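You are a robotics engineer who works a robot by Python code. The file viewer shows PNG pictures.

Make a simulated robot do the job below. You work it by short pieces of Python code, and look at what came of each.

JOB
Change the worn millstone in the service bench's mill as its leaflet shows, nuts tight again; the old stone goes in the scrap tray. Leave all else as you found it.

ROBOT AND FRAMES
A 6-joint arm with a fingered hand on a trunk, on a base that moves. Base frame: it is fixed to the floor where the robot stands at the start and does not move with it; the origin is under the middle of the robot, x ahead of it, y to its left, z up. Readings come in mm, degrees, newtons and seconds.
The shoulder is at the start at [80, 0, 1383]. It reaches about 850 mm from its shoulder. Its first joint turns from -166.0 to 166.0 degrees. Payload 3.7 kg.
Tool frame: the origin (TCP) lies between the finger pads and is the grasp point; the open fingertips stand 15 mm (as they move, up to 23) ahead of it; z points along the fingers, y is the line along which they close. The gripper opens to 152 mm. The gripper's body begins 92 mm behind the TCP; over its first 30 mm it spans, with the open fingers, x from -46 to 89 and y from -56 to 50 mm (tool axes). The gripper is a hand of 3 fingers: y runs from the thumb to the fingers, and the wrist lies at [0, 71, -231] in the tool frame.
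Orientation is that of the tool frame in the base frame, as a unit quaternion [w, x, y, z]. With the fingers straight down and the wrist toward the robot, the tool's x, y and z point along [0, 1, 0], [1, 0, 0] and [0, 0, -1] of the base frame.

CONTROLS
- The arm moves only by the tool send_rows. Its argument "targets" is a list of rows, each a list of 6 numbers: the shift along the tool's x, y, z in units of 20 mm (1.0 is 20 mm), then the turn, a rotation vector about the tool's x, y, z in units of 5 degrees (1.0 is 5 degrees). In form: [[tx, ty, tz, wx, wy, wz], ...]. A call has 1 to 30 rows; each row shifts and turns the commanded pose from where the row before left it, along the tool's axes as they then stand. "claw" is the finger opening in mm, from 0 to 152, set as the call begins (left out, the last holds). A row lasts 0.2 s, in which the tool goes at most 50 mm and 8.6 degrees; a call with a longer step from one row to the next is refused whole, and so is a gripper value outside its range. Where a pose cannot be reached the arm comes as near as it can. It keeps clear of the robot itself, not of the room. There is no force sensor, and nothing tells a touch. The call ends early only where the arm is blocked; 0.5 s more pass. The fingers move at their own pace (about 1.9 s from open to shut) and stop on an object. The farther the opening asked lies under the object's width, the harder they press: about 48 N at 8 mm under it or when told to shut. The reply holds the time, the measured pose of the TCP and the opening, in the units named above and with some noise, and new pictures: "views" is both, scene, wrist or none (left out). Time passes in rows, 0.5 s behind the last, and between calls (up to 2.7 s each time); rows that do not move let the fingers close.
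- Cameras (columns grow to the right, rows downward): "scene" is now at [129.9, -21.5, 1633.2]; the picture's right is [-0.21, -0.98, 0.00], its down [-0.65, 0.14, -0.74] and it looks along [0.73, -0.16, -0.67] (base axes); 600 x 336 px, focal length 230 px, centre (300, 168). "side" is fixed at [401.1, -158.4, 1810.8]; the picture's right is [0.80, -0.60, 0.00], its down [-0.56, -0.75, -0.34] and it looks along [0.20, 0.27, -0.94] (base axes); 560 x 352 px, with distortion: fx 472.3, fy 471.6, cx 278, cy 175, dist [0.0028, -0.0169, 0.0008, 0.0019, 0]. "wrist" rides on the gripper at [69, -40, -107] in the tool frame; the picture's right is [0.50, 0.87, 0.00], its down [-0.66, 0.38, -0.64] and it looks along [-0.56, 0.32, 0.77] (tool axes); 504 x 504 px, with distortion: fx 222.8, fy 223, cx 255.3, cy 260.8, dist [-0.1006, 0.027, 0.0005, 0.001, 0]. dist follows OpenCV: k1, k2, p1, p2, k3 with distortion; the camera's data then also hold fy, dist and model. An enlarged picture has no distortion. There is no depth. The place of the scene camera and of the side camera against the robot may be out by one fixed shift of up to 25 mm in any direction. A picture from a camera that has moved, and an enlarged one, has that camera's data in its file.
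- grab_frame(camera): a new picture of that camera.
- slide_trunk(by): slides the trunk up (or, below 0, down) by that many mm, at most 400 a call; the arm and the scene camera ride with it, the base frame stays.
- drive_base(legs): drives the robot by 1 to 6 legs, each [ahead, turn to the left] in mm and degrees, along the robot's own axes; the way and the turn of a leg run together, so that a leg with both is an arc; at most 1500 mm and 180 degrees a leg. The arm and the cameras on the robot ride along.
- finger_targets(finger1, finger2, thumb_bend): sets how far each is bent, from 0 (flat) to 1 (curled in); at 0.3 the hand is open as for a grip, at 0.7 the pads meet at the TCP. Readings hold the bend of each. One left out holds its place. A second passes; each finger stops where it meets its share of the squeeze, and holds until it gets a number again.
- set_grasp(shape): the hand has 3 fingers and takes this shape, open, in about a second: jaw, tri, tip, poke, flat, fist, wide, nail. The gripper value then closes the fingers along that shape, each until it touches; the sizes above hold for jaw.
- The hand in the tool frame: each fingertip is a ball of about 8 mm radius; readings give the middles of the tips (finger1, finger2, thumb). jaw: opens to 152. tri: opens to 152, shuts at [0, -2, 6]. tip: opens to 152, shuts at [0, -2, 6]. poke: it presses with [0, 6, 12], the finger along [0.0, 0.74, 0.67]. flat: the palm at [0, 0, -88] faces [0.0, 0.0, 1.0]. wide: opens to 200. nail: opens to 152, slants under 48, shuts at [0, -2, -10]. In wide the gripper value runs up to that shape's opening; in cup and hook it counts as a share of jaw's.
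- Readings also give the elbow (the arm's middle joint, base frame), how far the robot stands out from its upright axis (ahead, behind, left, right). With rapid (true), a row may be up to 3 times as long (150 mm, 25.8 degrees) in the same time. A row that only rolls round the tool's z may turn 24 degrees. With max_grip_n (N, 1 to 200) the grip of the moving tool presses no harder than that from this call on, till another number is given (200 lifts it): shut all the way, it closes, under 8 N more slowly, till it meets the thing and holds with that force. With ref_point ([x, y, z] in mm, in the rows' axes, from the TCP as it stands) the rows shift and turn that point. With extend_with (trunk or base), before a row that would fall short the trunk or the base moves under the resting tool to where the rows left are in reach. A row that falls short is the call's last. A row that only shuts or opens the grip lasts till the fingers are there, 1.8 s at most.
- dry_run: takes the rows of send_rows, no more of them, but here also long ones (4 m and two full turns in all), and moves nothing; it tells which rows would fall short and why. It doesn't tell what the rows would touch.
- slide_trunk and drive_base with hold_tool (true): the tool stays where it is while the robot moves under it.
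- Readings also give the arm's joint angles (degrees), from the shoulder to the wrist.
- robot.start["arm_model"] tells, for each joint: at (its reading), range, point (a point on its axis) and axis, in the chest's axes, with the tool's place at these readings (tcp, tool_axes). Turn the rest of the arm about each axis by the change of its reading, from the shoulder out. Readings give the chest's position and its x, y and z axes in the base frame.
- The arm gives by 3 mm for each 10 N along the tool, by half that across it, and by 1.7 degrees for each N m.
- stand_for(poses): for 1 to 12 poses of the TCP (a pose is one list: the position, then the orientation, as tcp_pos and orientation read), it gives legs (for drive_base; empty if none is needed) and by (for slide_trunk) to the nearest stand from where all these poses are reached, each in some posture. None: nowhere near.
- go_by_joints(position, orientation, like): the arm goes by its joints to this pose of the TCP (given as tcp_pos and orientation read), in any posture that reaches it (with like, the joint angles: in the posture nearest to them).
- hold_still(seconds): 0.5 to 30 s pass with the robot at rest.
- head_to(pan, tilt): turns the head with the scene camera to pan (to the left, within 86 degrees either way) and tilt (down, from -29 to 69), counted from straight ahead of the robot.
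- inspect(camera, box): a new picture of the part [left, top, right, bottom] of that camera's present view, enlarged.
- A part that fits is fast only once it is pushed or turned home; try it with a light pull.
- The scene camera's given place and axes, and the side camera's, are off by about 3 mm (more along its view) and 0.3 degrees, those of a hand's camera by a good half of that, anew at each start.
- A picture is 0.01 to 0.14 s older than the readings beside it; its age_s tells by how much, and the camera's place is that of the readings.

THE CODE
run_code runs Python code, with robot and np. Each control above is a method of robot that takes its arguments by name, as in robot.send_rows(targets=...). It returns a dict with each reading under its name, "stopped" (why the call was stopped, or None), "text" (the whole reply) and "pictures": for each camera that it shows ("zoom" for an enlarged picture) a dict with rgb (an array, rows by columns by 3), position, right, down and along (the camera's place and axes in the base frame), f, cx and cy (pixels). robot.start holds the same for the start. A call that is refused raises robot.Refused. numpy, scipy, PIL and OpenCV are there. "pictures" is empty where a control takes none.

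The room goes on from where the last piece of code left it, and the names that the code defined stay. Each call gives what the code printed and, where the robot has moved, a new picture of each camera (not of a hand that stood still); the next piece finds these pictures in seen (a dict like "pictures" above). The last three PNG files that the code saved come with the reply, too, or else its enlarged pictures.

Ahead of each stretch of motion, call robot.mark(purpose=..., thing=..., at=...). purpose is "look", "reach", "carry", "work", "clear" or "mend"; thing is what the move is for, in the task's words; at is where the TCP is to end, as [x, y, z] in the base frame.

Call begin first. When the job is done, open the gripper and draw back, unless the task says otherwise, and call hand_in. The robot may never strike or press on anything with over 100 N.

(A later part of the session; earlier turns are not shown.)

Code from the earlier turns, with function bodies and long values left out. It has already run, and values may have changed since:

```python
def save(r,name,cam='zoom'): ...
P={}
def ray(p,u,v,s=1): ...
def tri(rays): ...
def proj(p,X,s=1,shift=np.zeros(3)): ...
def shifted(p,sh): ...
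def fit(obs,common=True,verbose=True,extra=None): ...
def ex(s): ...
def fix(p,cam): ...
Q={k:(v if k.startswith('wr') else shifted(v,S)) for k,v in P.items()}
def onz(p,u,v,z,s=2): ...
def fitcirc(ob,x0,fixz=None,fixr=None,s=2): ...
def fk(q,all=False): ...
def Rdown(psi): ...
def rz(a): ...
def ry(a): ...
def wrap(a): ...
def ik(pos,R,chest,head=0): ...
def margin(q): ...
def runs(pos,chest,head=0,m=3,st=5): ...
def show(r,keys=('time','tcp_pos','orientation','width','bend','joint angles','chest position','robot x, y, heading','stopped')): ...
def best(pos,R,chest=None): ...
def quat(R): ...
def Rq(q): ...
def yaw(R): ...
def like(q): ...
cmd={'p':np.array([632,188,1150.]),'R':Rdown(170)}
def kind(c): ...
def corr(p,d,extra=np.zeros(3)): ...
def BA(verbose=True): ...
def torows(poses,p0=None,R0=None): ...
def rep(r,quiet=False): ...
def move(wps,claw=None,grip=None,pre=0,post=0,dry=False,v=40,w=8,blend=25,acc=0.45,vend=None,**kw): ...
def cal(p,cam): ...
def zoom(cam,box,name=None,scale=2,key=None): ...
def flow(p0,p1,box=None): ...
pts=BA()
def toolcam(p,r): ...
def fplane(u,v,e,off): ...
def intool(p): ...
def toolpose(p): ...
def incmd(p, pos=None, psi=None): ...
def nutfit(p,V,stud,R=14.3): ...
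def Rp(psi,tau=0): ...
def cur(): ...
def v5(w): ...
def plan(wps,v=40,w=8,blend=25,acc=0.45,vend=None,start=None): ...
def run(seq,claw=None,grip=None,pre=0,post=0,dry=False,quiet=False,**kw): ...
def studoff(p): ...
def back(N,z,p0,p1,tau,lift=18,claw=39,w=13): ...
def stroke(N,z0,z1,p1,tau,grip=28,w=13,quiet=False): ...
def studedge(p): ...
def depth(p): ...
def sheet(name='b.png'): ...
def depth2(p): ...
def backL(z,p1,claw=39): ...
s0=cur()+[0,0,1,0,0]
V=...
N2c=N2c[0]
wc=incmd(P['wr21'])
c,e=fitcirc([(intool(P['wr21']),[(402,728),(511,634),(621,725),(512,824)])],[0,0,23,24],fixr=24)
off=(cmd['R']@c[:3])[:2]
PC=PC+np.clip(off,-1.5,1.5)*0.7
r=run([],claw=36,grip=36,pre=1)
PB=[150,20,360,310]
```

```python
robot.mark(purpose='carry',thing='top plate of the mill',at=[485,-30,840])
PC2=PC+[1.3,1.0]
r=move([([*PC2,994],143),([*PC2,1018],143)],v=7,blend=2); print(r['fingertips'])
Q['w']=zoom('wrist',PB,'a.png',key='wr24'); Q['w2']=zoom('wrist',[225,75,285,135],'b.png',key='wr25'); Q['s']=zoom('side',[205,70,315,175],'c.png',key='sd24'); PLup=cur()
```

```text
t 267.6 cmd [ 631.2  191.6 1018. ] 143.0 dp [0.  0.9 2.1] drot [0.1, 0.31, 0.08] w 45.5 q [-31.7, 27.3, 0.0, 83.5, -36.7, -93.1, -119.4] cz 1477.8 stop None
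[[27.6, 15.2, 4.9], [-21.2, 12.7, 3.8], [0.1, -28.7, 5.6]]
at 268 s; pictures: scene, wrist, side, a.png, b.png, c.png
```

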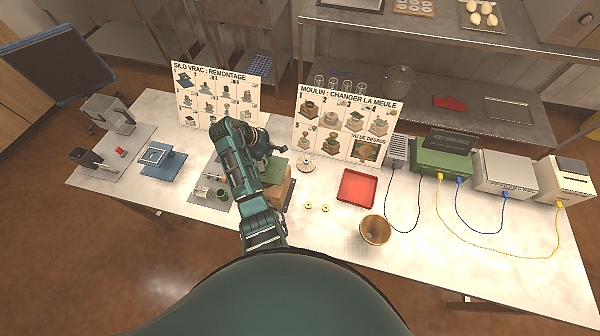

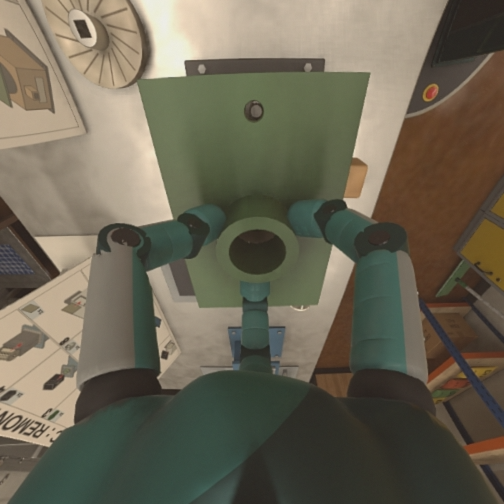

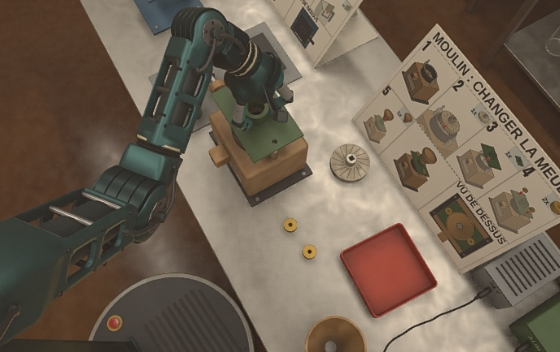

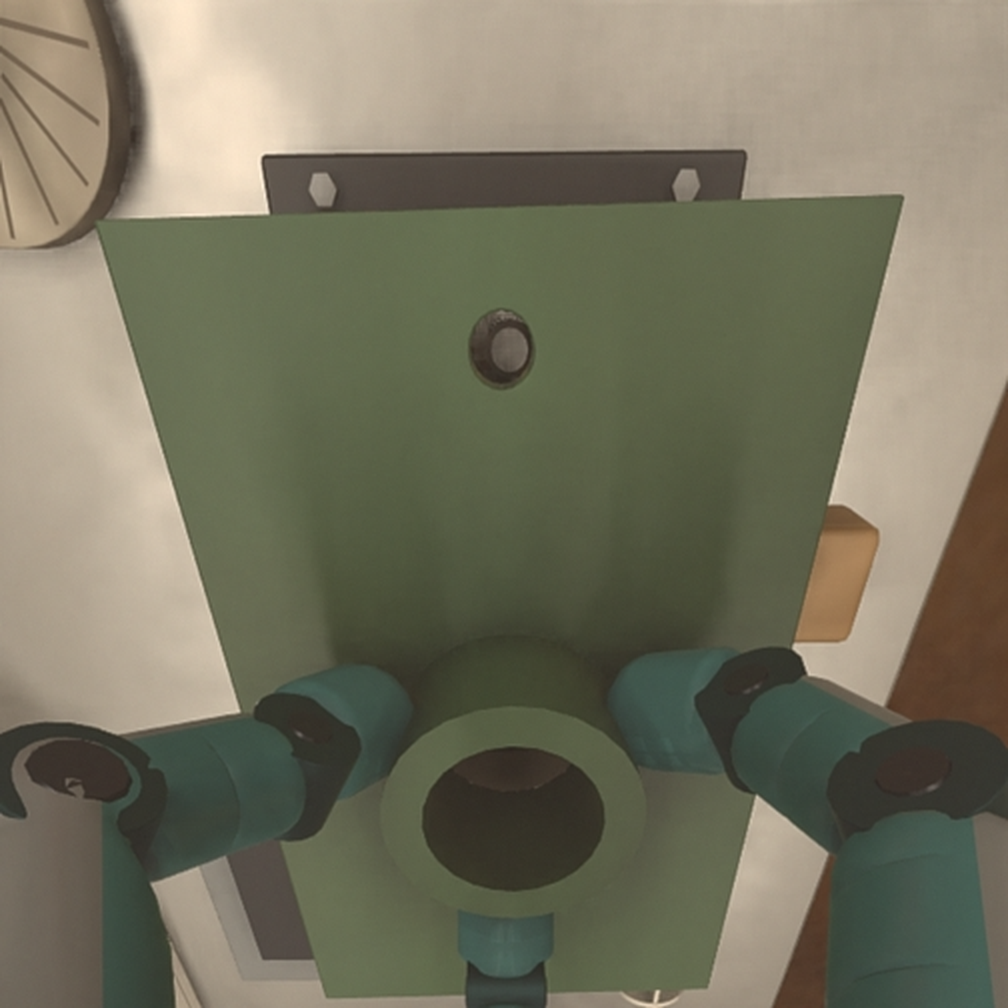

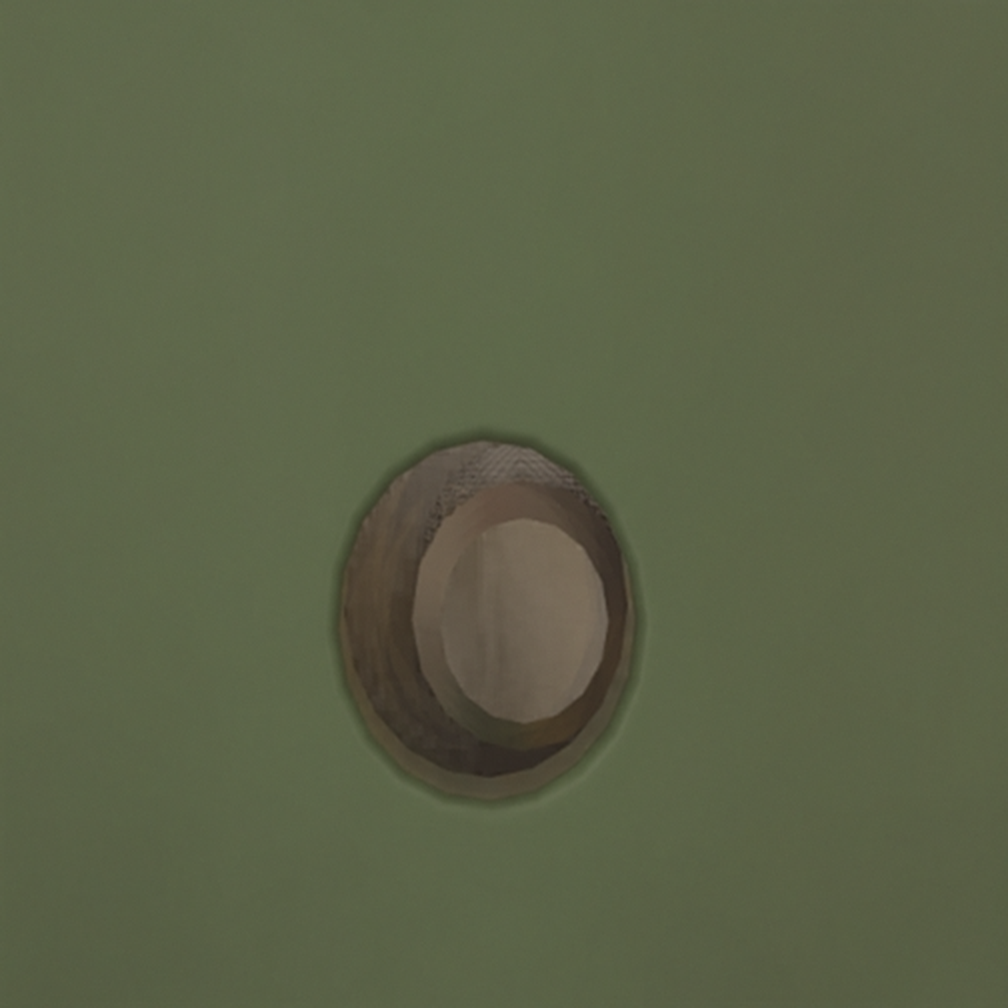

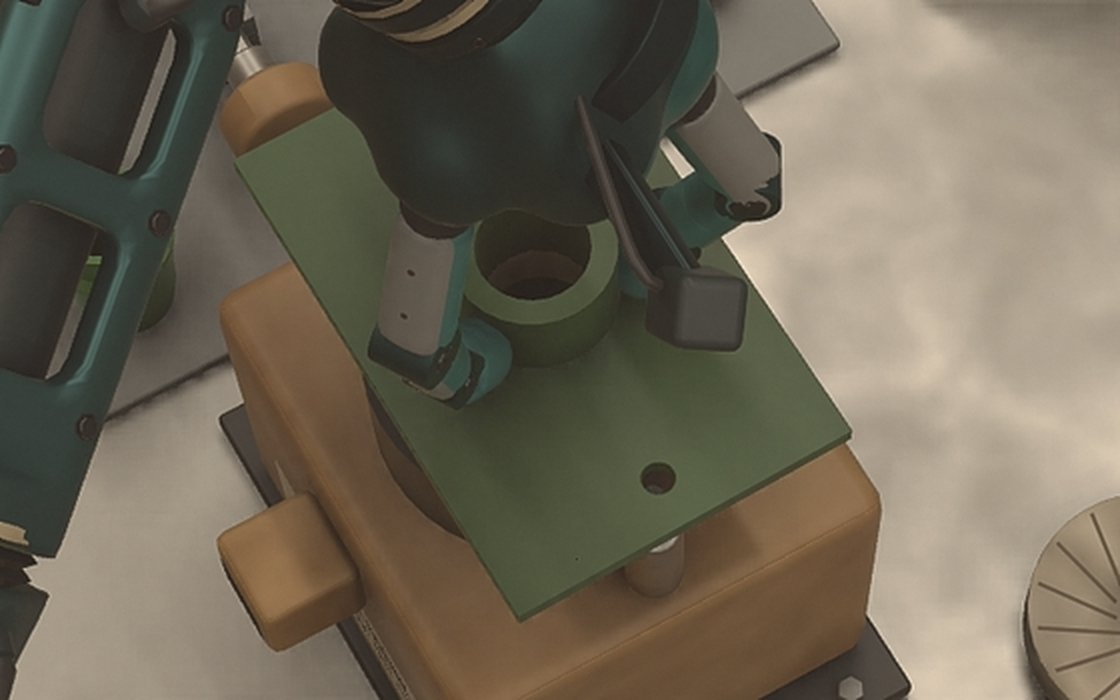

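```python
Q['s']=zoom('side',[243,98,273,124],'a.png')
```

```text
at 268 s; pictures: a.png
```

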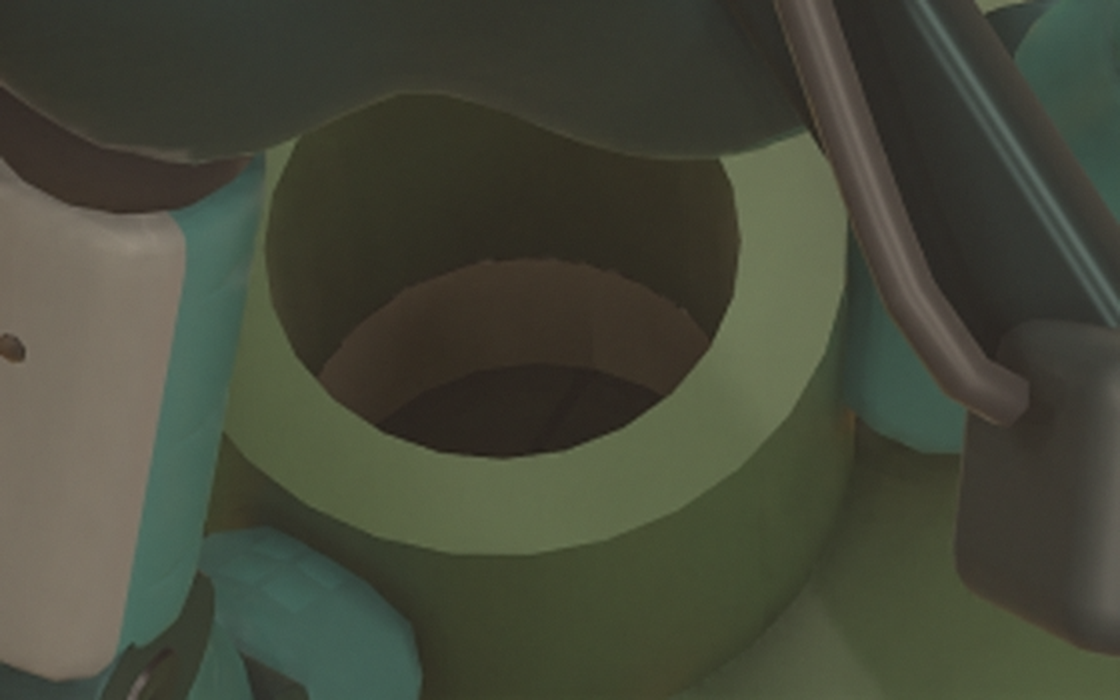

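```python
c,_=fitcirc([(Q['s'],[(266,240),(290,330),(500,459),(712,340),(740,240)])],[630,191,1028,16.5],fixz=1028); print(c)
for uv in [(530,259),(535,364)]:
    zs=np.arange(940,1030,.25); rr=[np.linalg.norm(onz(Q['s'],*uv,z)[:2]-c[:2]) for z in zs]; k=np.argmin(np.abs(np.array(rr)-c[3])+(zs>1005)*99); print('below collar top',1028-zs[k])
PP=np.array([483.,-28.])
move([([*PC2,1058],143),([560,70,1058],143),([*PP,960],143),([*PP,855],143)],blend=35,vend=0.25,v=36,dry=True)
print(best([*PP,840],Rdown(143)))
```

```text
[ 630.9  190.1 1028.    16.4]
below collar top 33.0
below collar top 49.25
15 every row is in reach
fingertips at the last pose, as now bent (base frame): [[455.0, -40.0, 853.0], [486.0, -2.0, 854.0], [506.0, -45.0, 853.0]]
(array([  -3.6,  -10.2,   93.4,  -30.7,  -54.9, -127.8]), np.float64(44.2))
at 268 s; pictures: scene, wrist, side
```

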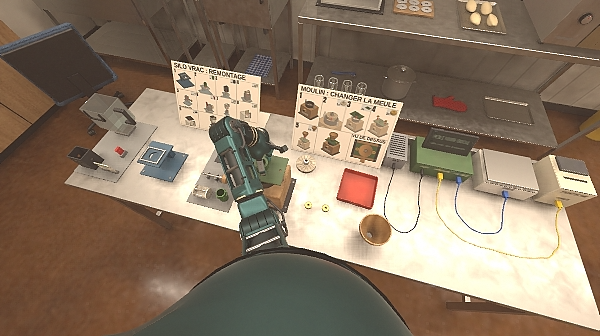

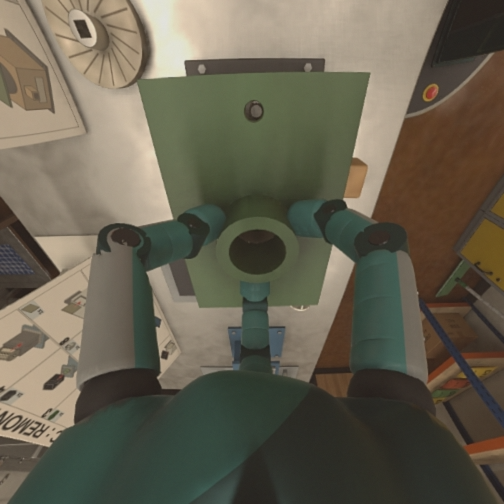

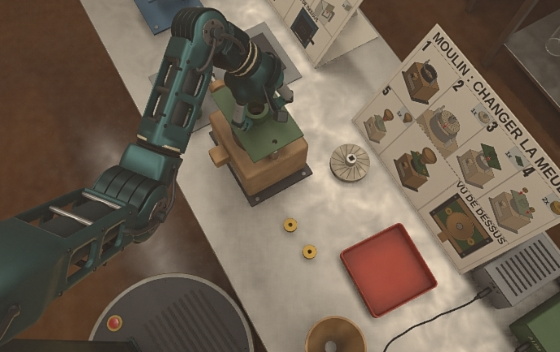

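```python
r=move([([*PC2,1058],143),([560,70,1058],143),([*PP,960],143),([*PP,850],143)],blend=35,vend=0.2,v=36)
r=move([([*PP,839],143)],v=4)
Q['w']=zoom('wrist',PB,'a.png',key='wr26')
Q['sd27']=zoom('side',[215,80,305,165],'b.png',key='sd27'); Q['sc27']=zoom('scene',[235,150,295,195],'c.png',key='sc27')
```

```text
t 271.1 cmd [483. -28. 850.] 143.0 dp [ 0.1 -1.   3. ] drot [0.26, 0.26, 0.23] w 45.4 q [-3.2, -10.6, 0.0, 96.8, -29.4, -57.3, -130.2] cz 1477.3 stop None
t 272.6 cmd [483. -28. 839.] 143.0 dp [-0.4 -1.   2.5] drot [0.1, 0.31, 0.08] w 45.5 q [-3.4, -10.2, 0.0, 94.0, -30.3, -55.4, -128.6] cz 1477.3 stop None
at 273 s; pictures: scene, wrist, side, a.png, b.png, c.png
```

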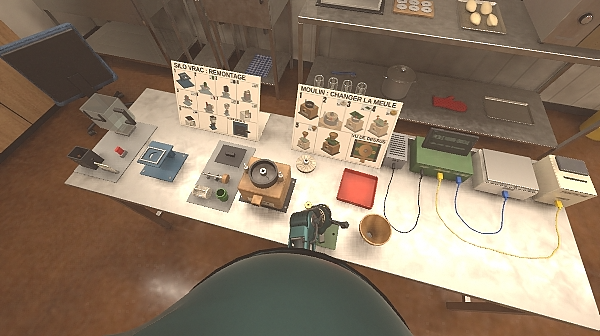

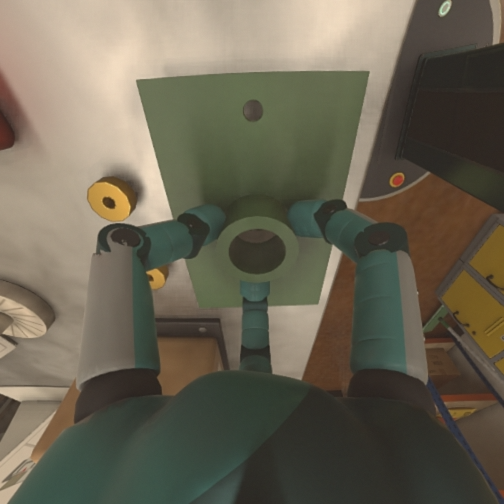

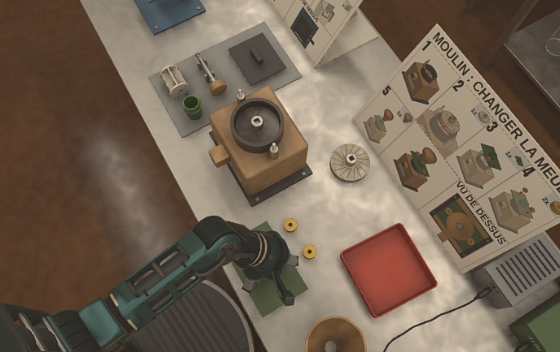

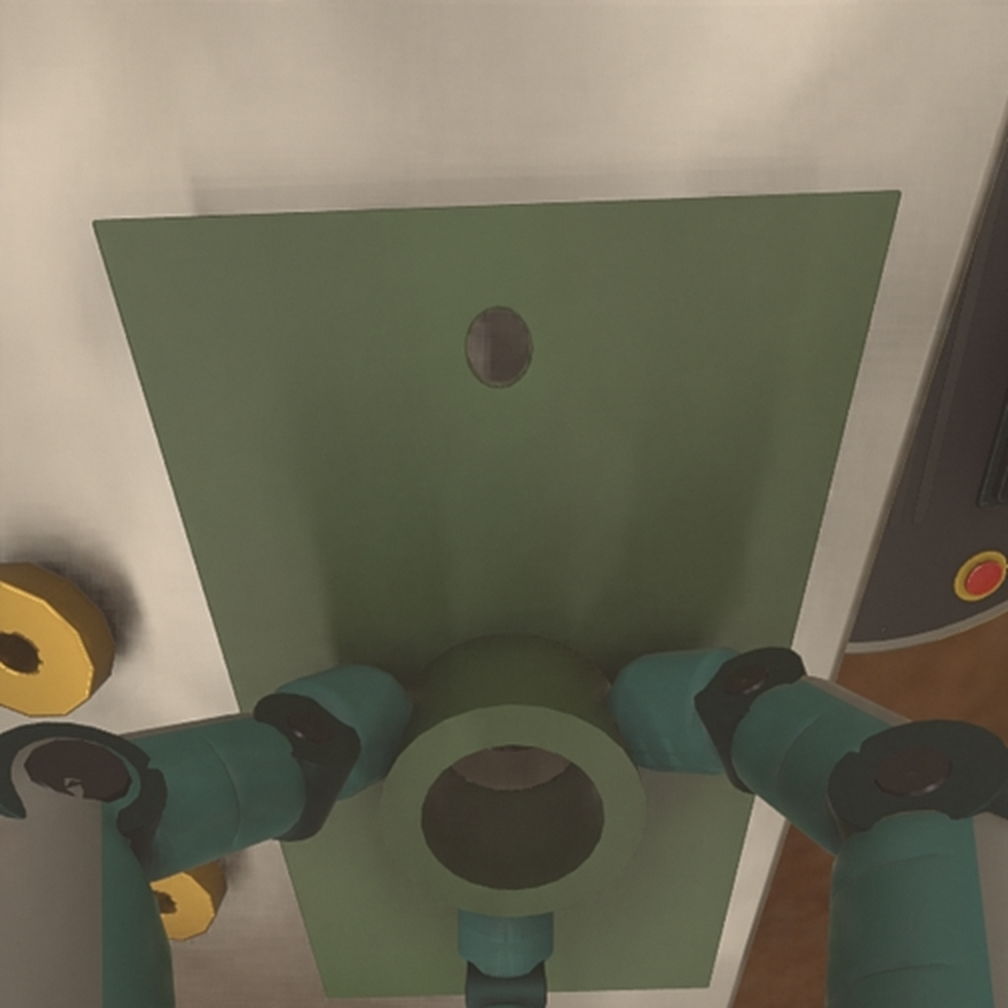

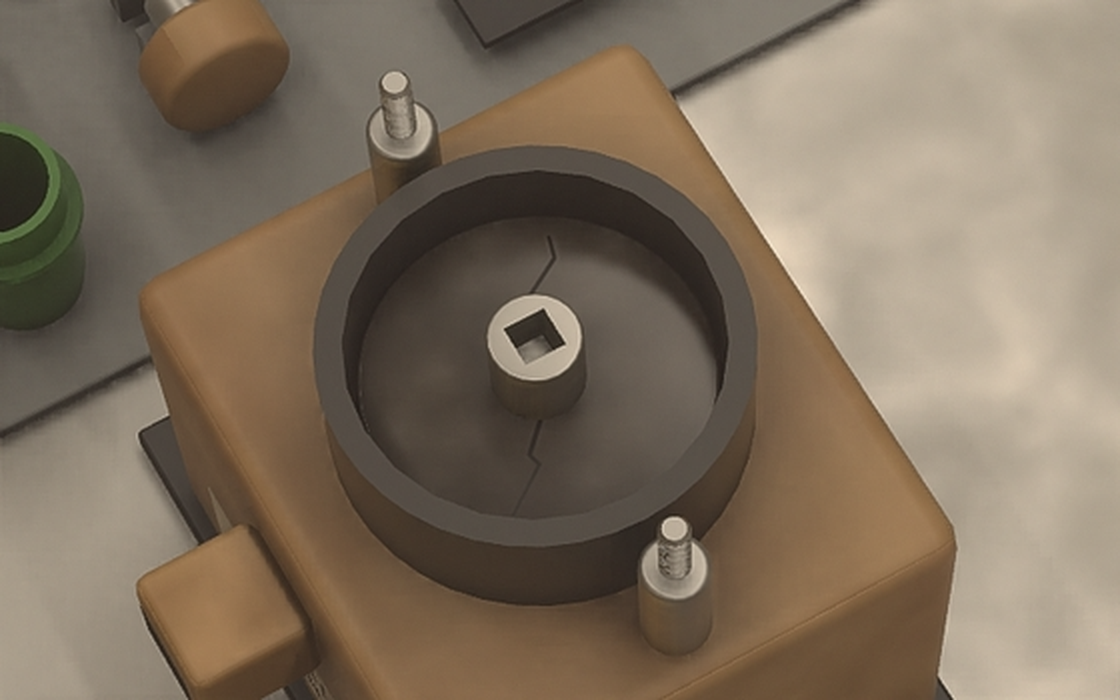

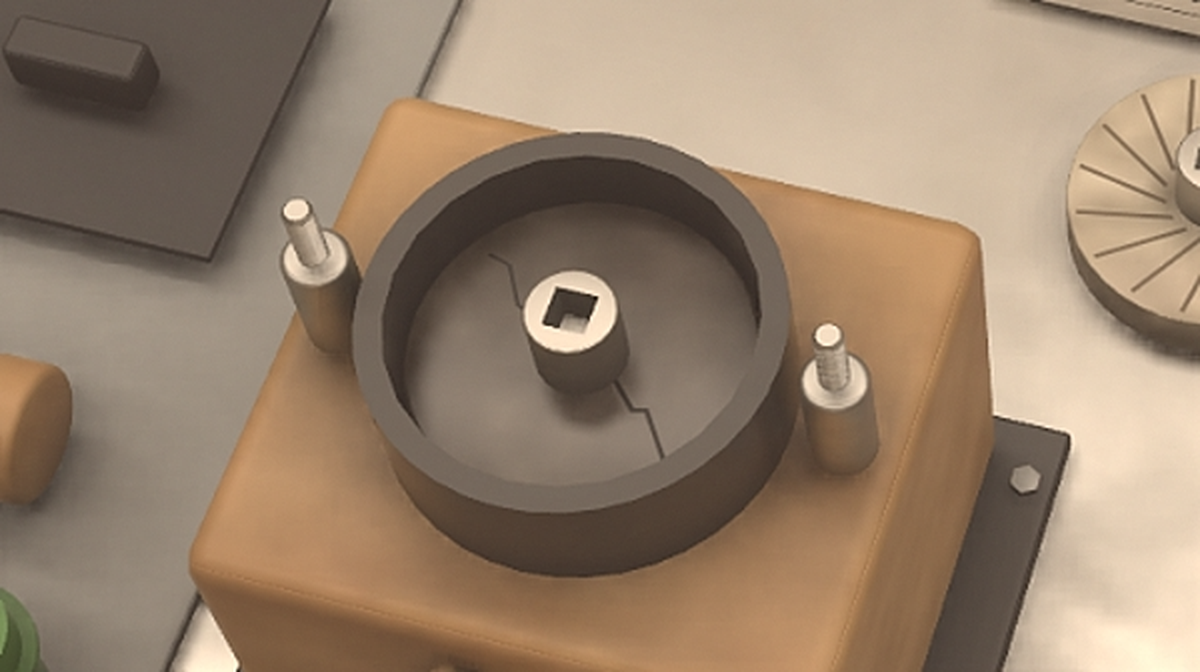

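```python
r=move([([*PP,836],143)],v=4)
Q['w']=zoom('wrist',PB,'a.png',key='wr28')
print('hub',fitcirc([(Q['sd27'],[(487,338),(535,294),(583,336),(535,380)]),(Q['sc27'],[(524,316),(572,270),(618,308),(570,352)])],[631,191,968,12]))
print('ring out',fitcirc([(Q['sd27'],[(314,345),(536,146),(757,342),(536,546)]),(Q['sc27'],[(352,335),(590,132),(793,305),(560,512)])],[631,191,966,55]))
print('ring in',fitcirc([(Q['sd27'],[(343,345),(536,170),(729,342),(536,520)]),(Q['sc27'],[(381,335),(590,156),(763,305),(560,486)])],[631,191,966,48]))
print('stone top',fitcirc([(Q['sd27'],[(359,385),(420,258),(540,216),(660,262),(716,370)]),(Q['sc27'],[(407,385),(470,245),(600,202),(715,240),(755,310)])],[631,191,948,45]))
print('ring bottom',fitcirc([(Q['sd27'],[(345,490),(450,585),(545,605),(750,450)]),(Q['sc27'],[(410,500),(570,577),(700,540),(790,430)])],[631,191,930,55]))
print('pillar',fitcirc([(Q['sd27'],[(641,570),(676,599),(709,568)]),(Q['sc27'],[(803,385),(836,409),(869,380)])],[623,124,966,8]))
def square(p,L,z,s=2):
    sq=np.array([onz(p,u,v,z,s) for u,v in L]); a=[(np.degrees(np.arctan2(*(sq[i]-sq[i-1])[[1,0]]))+45)%90-45 for i in range(4)]
    return sq.mean(0),round(np.mean(a),1),round(np.mean([np.linalg.norm(sq[i]-sq[i-1]) for i in range(4)]),1)
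print(square(Q['sd27'],[(504,330),(544,308),(566,343),(527,365)],968),square(Q['sc27'],[(555,287),(599,294),(587,333),(542,324)],968))
```

```text
t 273.5 cmd [483. -28. 836.] 143.0 dp [0.6 0.3 5.2] drot [0.1, 0.31, 0.08] w 45.8 q [-3.4, -10.0, 0.0, 93.6, -30.4, -55.2, -128.4] cz 1478.4 stop None
hub (array([630.9, 191.3, 968.1,  11.6]), np.float64(0.043130024771552665))
ring out (array([630.8, 191.1, 965.7,  54.1]), np.float64(0.25599920210746313))
ring in (array([631.2, 191.5, 964.7,  47.1]), np.float64(0.13450347815386654))
stone top (array([629.7, 190.2, 949.6,  44.3]), np.float64(0.34257274803585747))
ring bottom (array([631.5, 192.4, 926.8,  54.1]), np.float64(0.17836957637337925))
pillar (array([622.9, 123.2, 965.3,   8.1]), np.float64(0.018917930928324615))
(array([631.1, 191.5, 968. ]), np.float64(-5.2), np.float64(11.1)) (array([631.3, 191.5, 968. ]), np.float64(-3.2), np.float64(11.2))
at 274 s; pictures: scene, wrist, side, a.png
```

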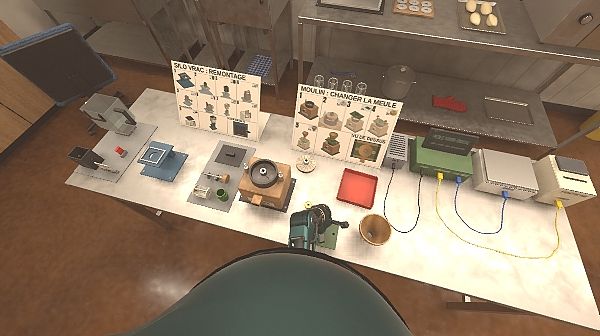

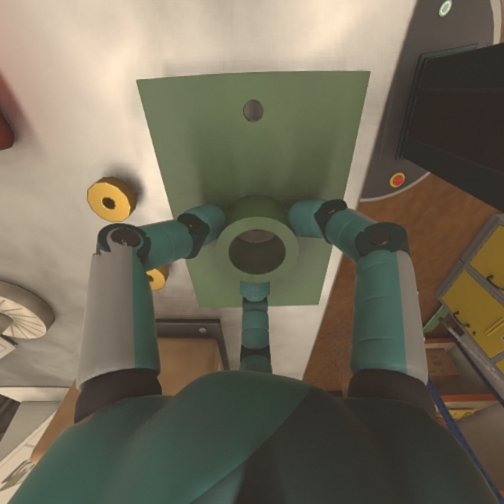

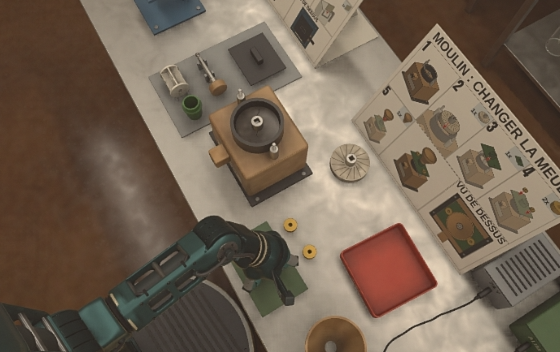

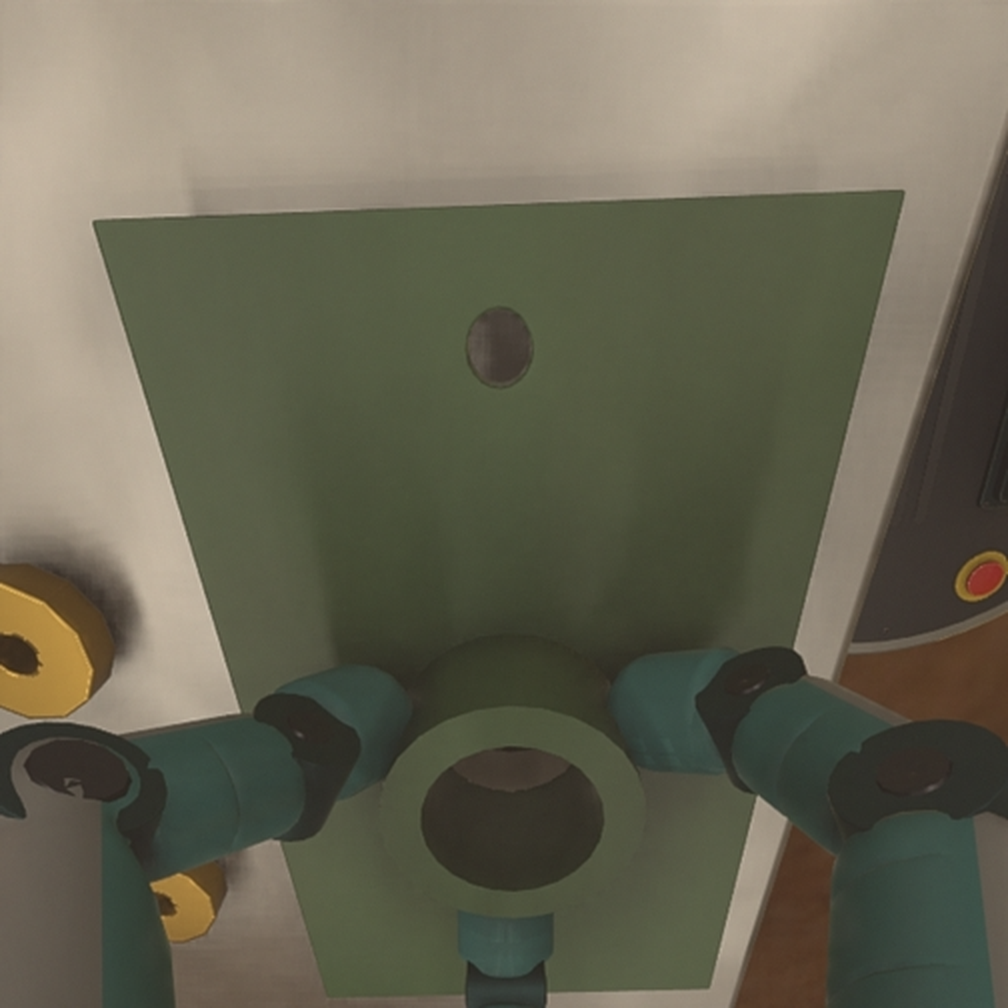

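```python
cmd['p']=cmd['p']+[0,0,2.0]   # free readings lay about 2 mm over my running pose
robot.mark(purpose='clear',thing='top plate of the mill',at=[483,-28,885])
s0=cur()+[0,0,2.5,0,0]
r=run([s0,s0]+plan([([*PP,880],143)],v=22,start=s0),claw=66)
Q['w']=zoom('wrist',PB,'a.png',key='wr29'); P['wr29cmd']=cur()
HC=np.array([631.,191.4])
robot.mark(purpose='reach',thing='old millstone',at=[631,191,965])
r=move([([495,-10,1000],148),([570,100,1035],158),([*HC,1035],165),([*HC,1000],165)],claw=38,blend=45,vend=0.3)
HB=[165,130,345,310]
Q['w']=zoom('wrist',HB,'b.png',key='wr30'); P['wr30cmd']=cur()
for nm,p,psi,cz in [('tray',[690,-188,990],143,1478),('tray',[690,-188,840],143,1348),('new',[779,46,837],165,1348),('new',[779,46,837],165,1330),('newup',[779,46,1000],165,1478)]:
    print(nm,best(p,Rdown(psi),np.array([117,0,cz])))
```

```text
t 275.5 cmd [483. -28. 880.] 143.0 dp [1.7 0.5 1.7] drot [0.1, 0.31, 0.08] w 65.2 q [-3.4, -11.1, 0.0, 103.6, -27.8, -63.0, -133.5] cz 1478.4 stop None
t 278.3 cmd [ 631.   191.4 1000. ] 165.0 dp [-0.4  1.2 -0.5] drot [-0.21, 0.27, 0.21] w 38.9 q [-29.8, 22.9, 0.0, 86.2, -27.3, -79.9, -137.8] cz 1478.4 stop None
tray (array([  18.4,   29.2,   73.6,  -13.1,  -64.8, -159.9]), np.float64(12.1))
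tray (array([  18.4,   29. ,   69.6,  -13.5,  -60.7, -158.9]), np.float64(13.1))
new (array([  -7.1,   43.3,   42.1,  -18.7,  -49. , -150.2]), np.float64(21.8))
new (array([  -7.1,   42.3,   48. ,  -17.5,  -53.7, -152.2]), np.float64(19.8))
newup (array([  -7.1,   41.9,   52. ,  -16.7,  -57.2, -153.5]), np.float64(18.5))
at 278 s; pictures: scene, wrist, side, a.png, b.png
```

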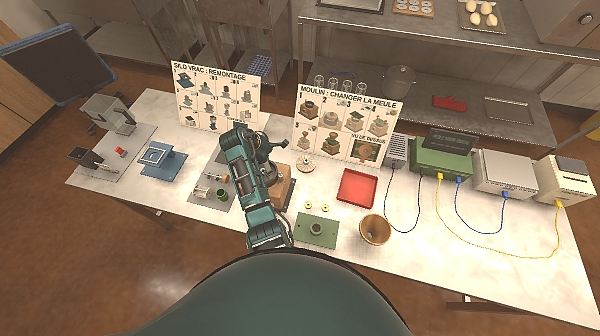

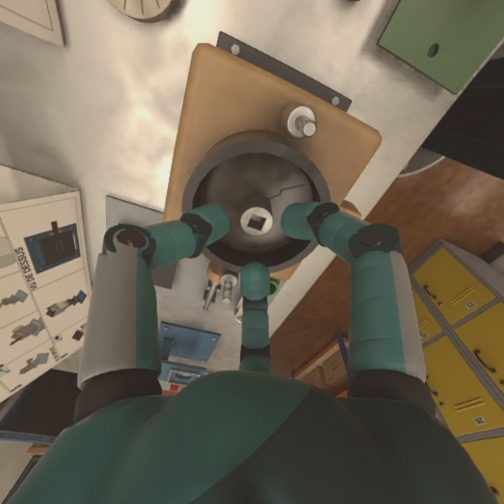

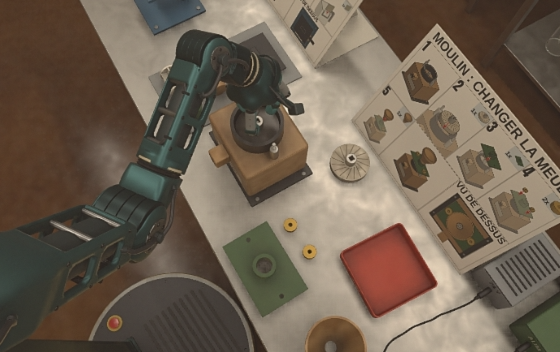

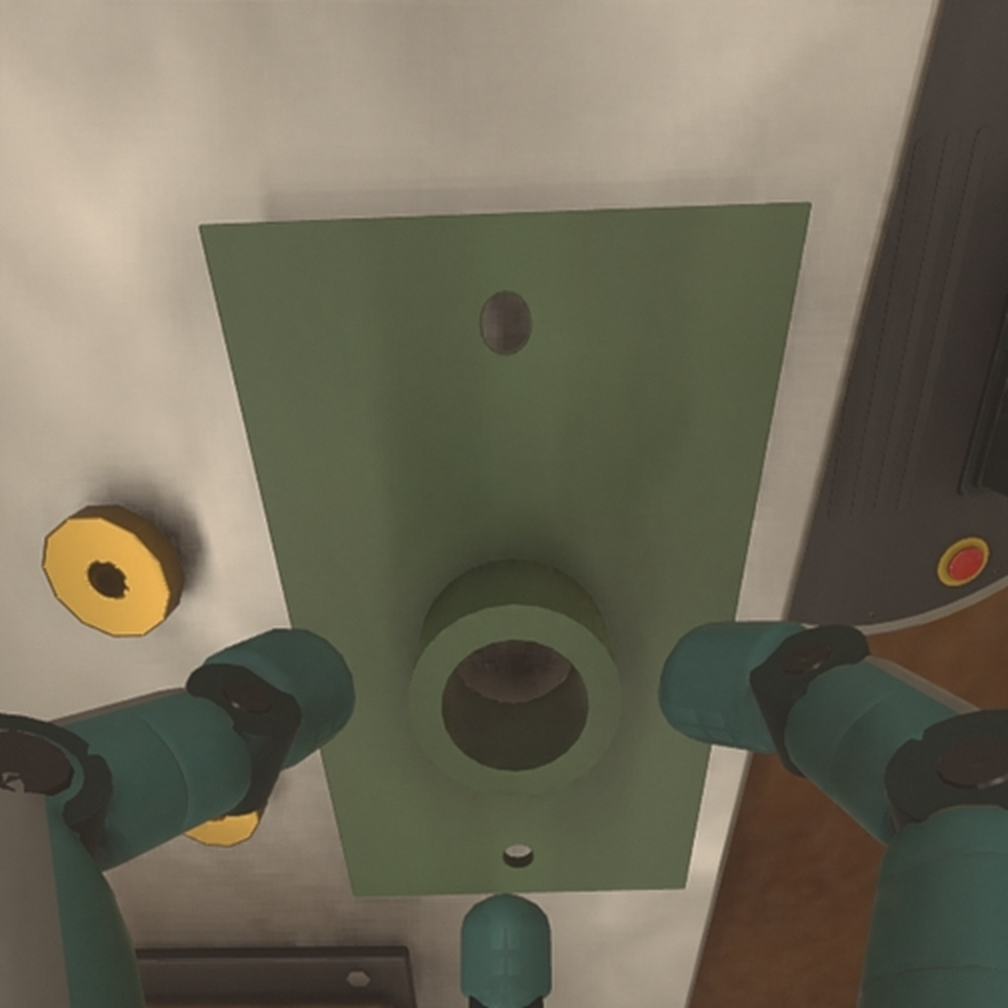

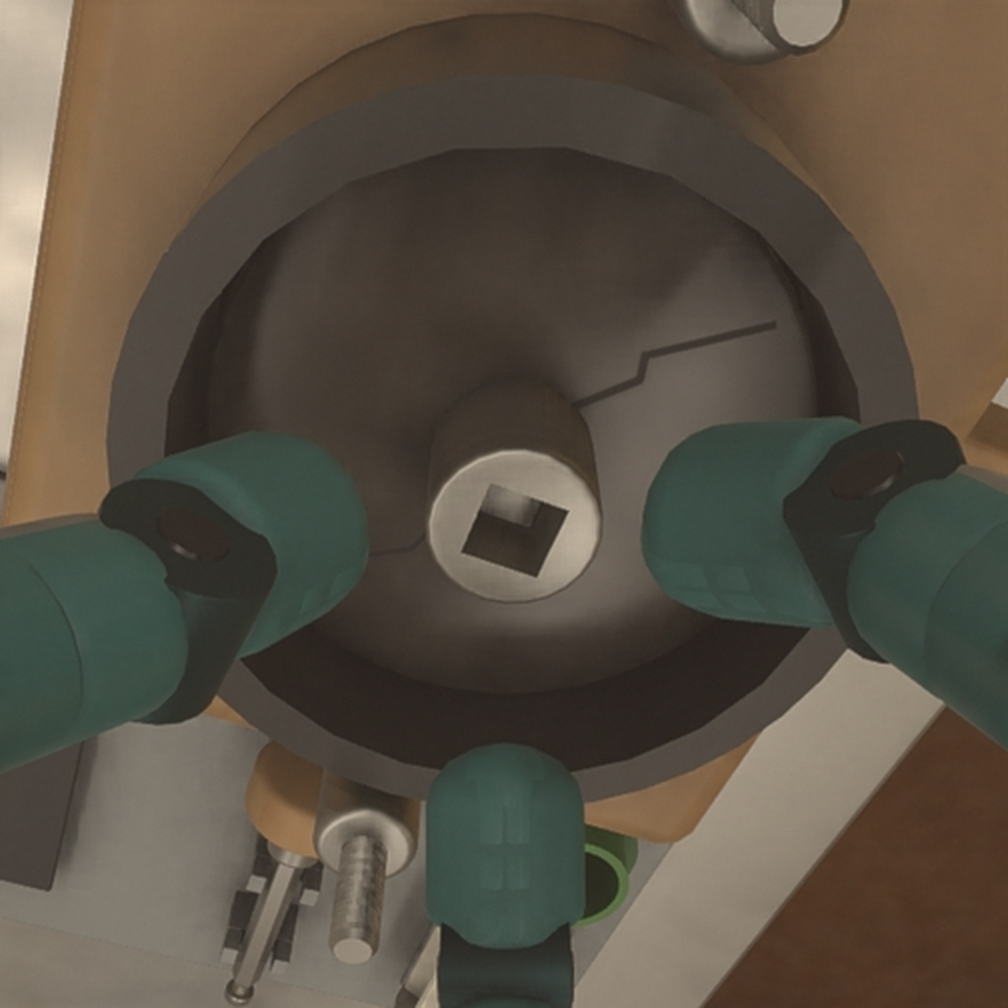

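```python
wt=intool(P['wr30'])
c,e=fitcirc([(wt,[(108,440),(200,195),(510,72),(800,178),(916,400),(320,768),(700,765)])],[0,0,35,54],fixr=54.1); print('ring',c,e,cmd['R']@c[:3])
sqc=square(wt,[(491,484),(569,511),(538,578),(461,551)],c[2]-2.4); print('sq',sqc,cmd['R']@sqc[0])
print(square(incmd(P['wr30']),[(491,484),(569,511),(538,578),(461,551)],968))
off=(cmd['R']@sqc[0])[:2]; HC2=HC+off; print(HC2)
r=move([([*HC2,985],165),([*HC2,965],165)],v=14,blend=4)
Q['w']=zoom('wrist',HB,'a.png',key='wr31'); P['wr31cmd']=cur()
r=run([],claw=12,grip=36,pre=1); print(r['fingertips'])
Q['w']=zoom('wrist',HB,'b.png',key='wr32'); Q['s']=zoom('side',[215,80,305,165],'c.png')
```

```text
ring [ 0.8 -0.1 33.6 54.1] 0.29303333301380874 [ -0.1  -0.8 -33.6]
sq (array([ 0.6,  0.6, 31.2]), np.float64(-8.2), np.float64(11.2)) [ -0.8  -0.4 -31.2]
(array([630.1, 191.4, 968. ]), np.float64(-6.8), np.float64(11.2))
[630.2 191. ]
t 279.6 cmd [630.2 191.  965. ] 165.0 dp [-0.2  1.6  0.5] drot [-0.07, 0.09, 0.3] w 38.9 q [-29.8, 21.8, 0.0, 80.7, -28.0, -73.8, -134.4] cz 1478.4 stop None
t 281.4 cmd [630.2 191.  965. ] 165.0 dp [ 0.8  1.8 -0.7] drot [-0.21, 0.27, 0.3] w 24.1 q [-29.8, 21.8, 0.0, 80.5, -28.1, -73.8, -134.4] cz 1477.8 stop None
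[[15.1, 9.1, 5.1], [-13.0, 7.9, 4.6], [0.3, -17.0, 4.0]]
at 281 s; pictures: scene, wrist, side, a.png, b.png, c.png
```

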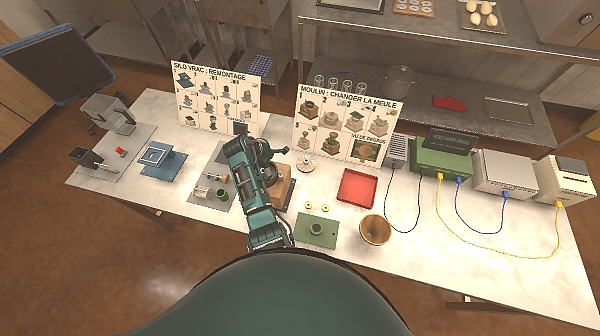

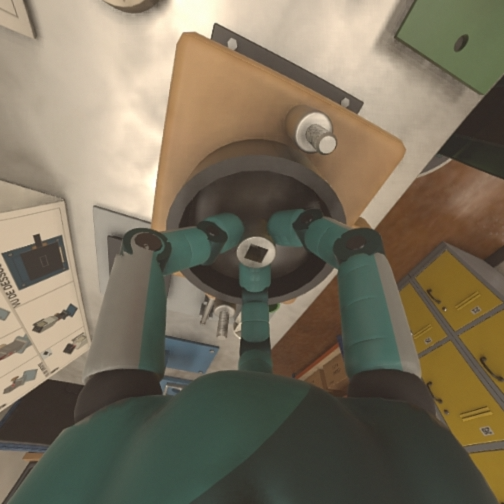

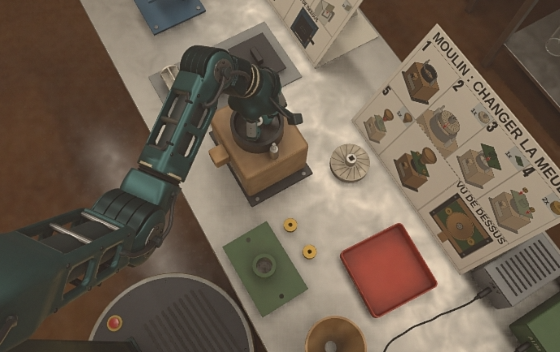

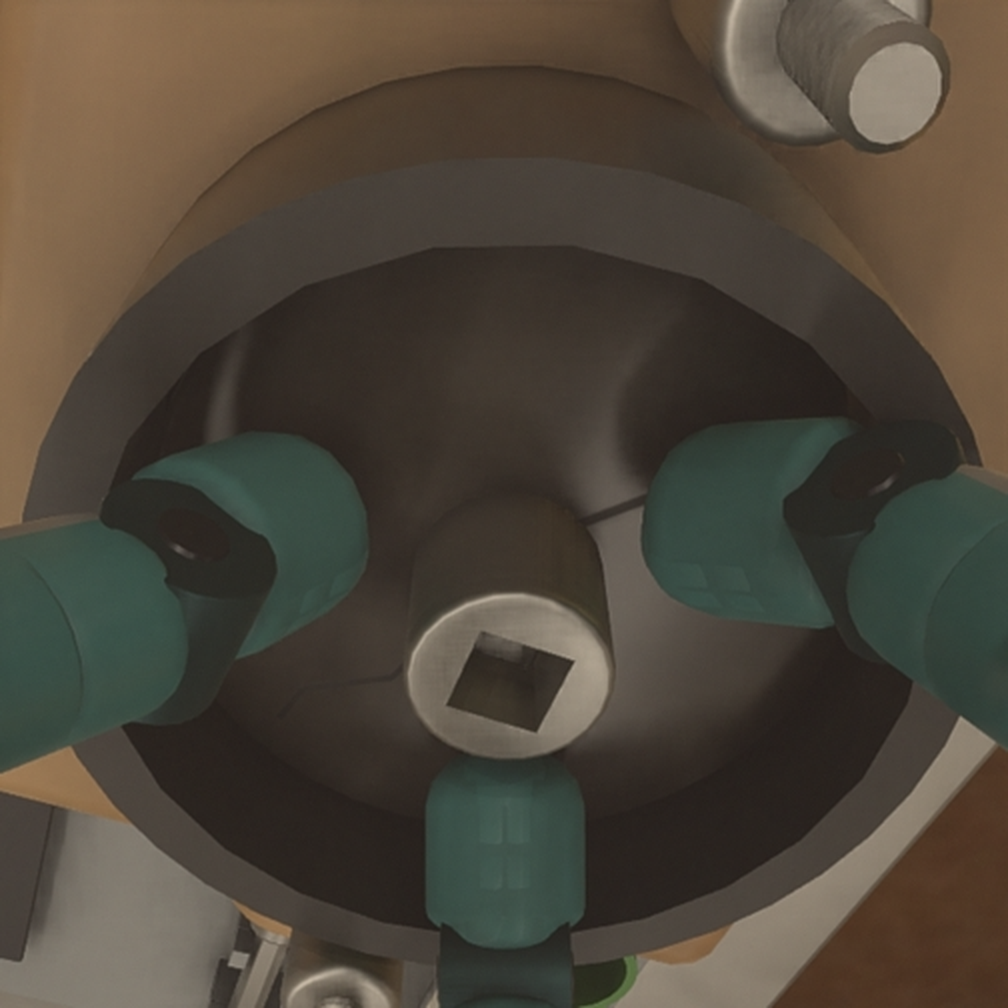

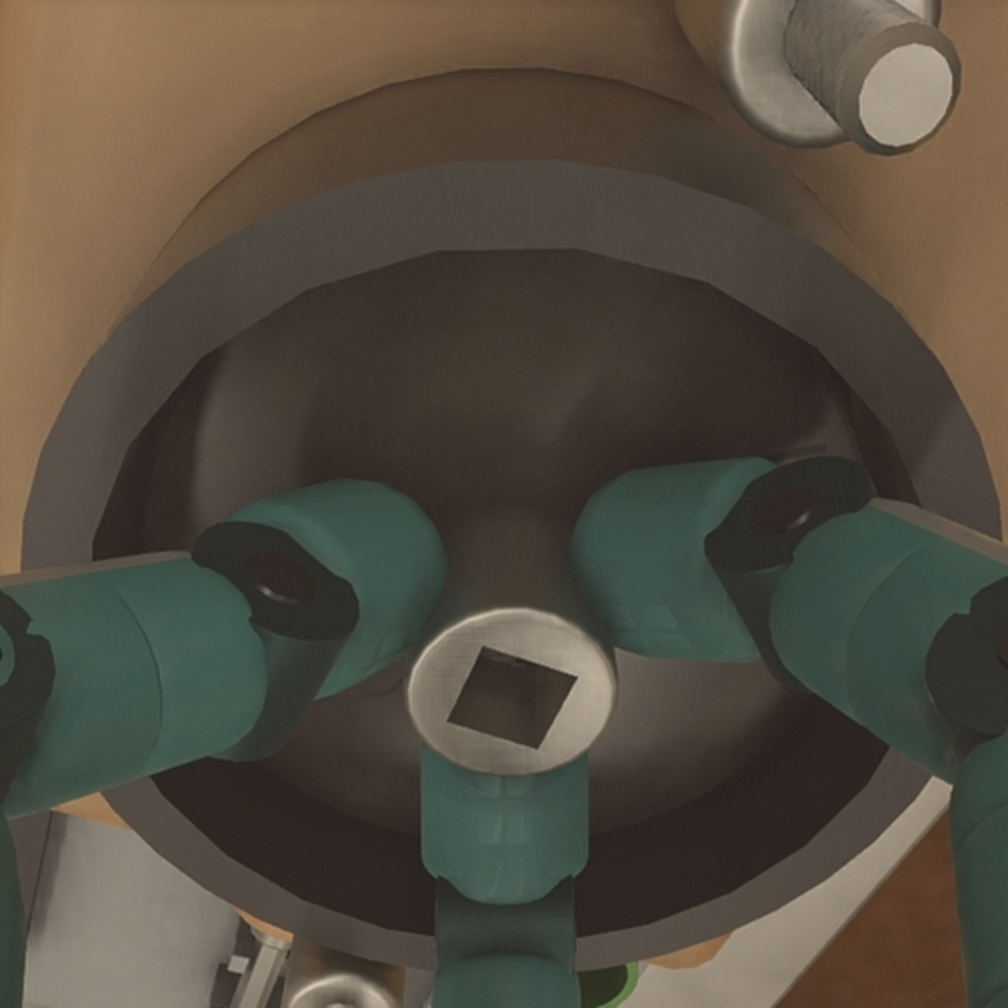

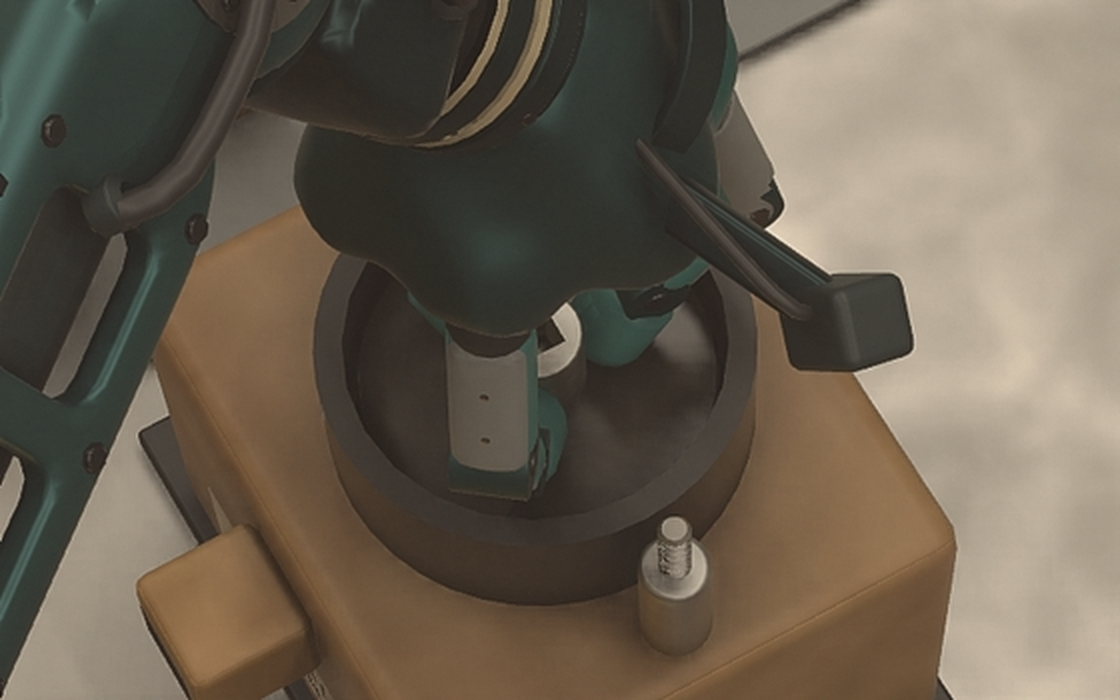

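```python
robot.mark(purpose='carry',thing='old millstone',at=[688,-188,842])
HC3=HC2+[0.5,0.2]
r=move([([*HC3,1009],165)],v=8); print(r['fingertips'])
Q['w']=zoom('wrist',[150,95,360,305],'a.png',key='wr33'); P['wr33cmd']=cur(); Q['s']=zoom('side',[215,80,305,165],'b.png',key='sd33')
```

```text
t 283.9 cmd [ 630.7  191.2 1009. ] 165.0 dp [-0.2  0.2 -0.8] drot [-0.21, 0.27, 0.3] w 24.0 q [-29.9, 22.9, 0.0, 88.5, -27.2, -81.8, -138.7] cz 1477.8 stop None
[[15.1, 9.1, 5.1], [-13.0, 7.9, 4.6], [-0.3, -15.6, 4.4]]
at 284 s; pictures: scene, wrist, side, a.png, b.png
```

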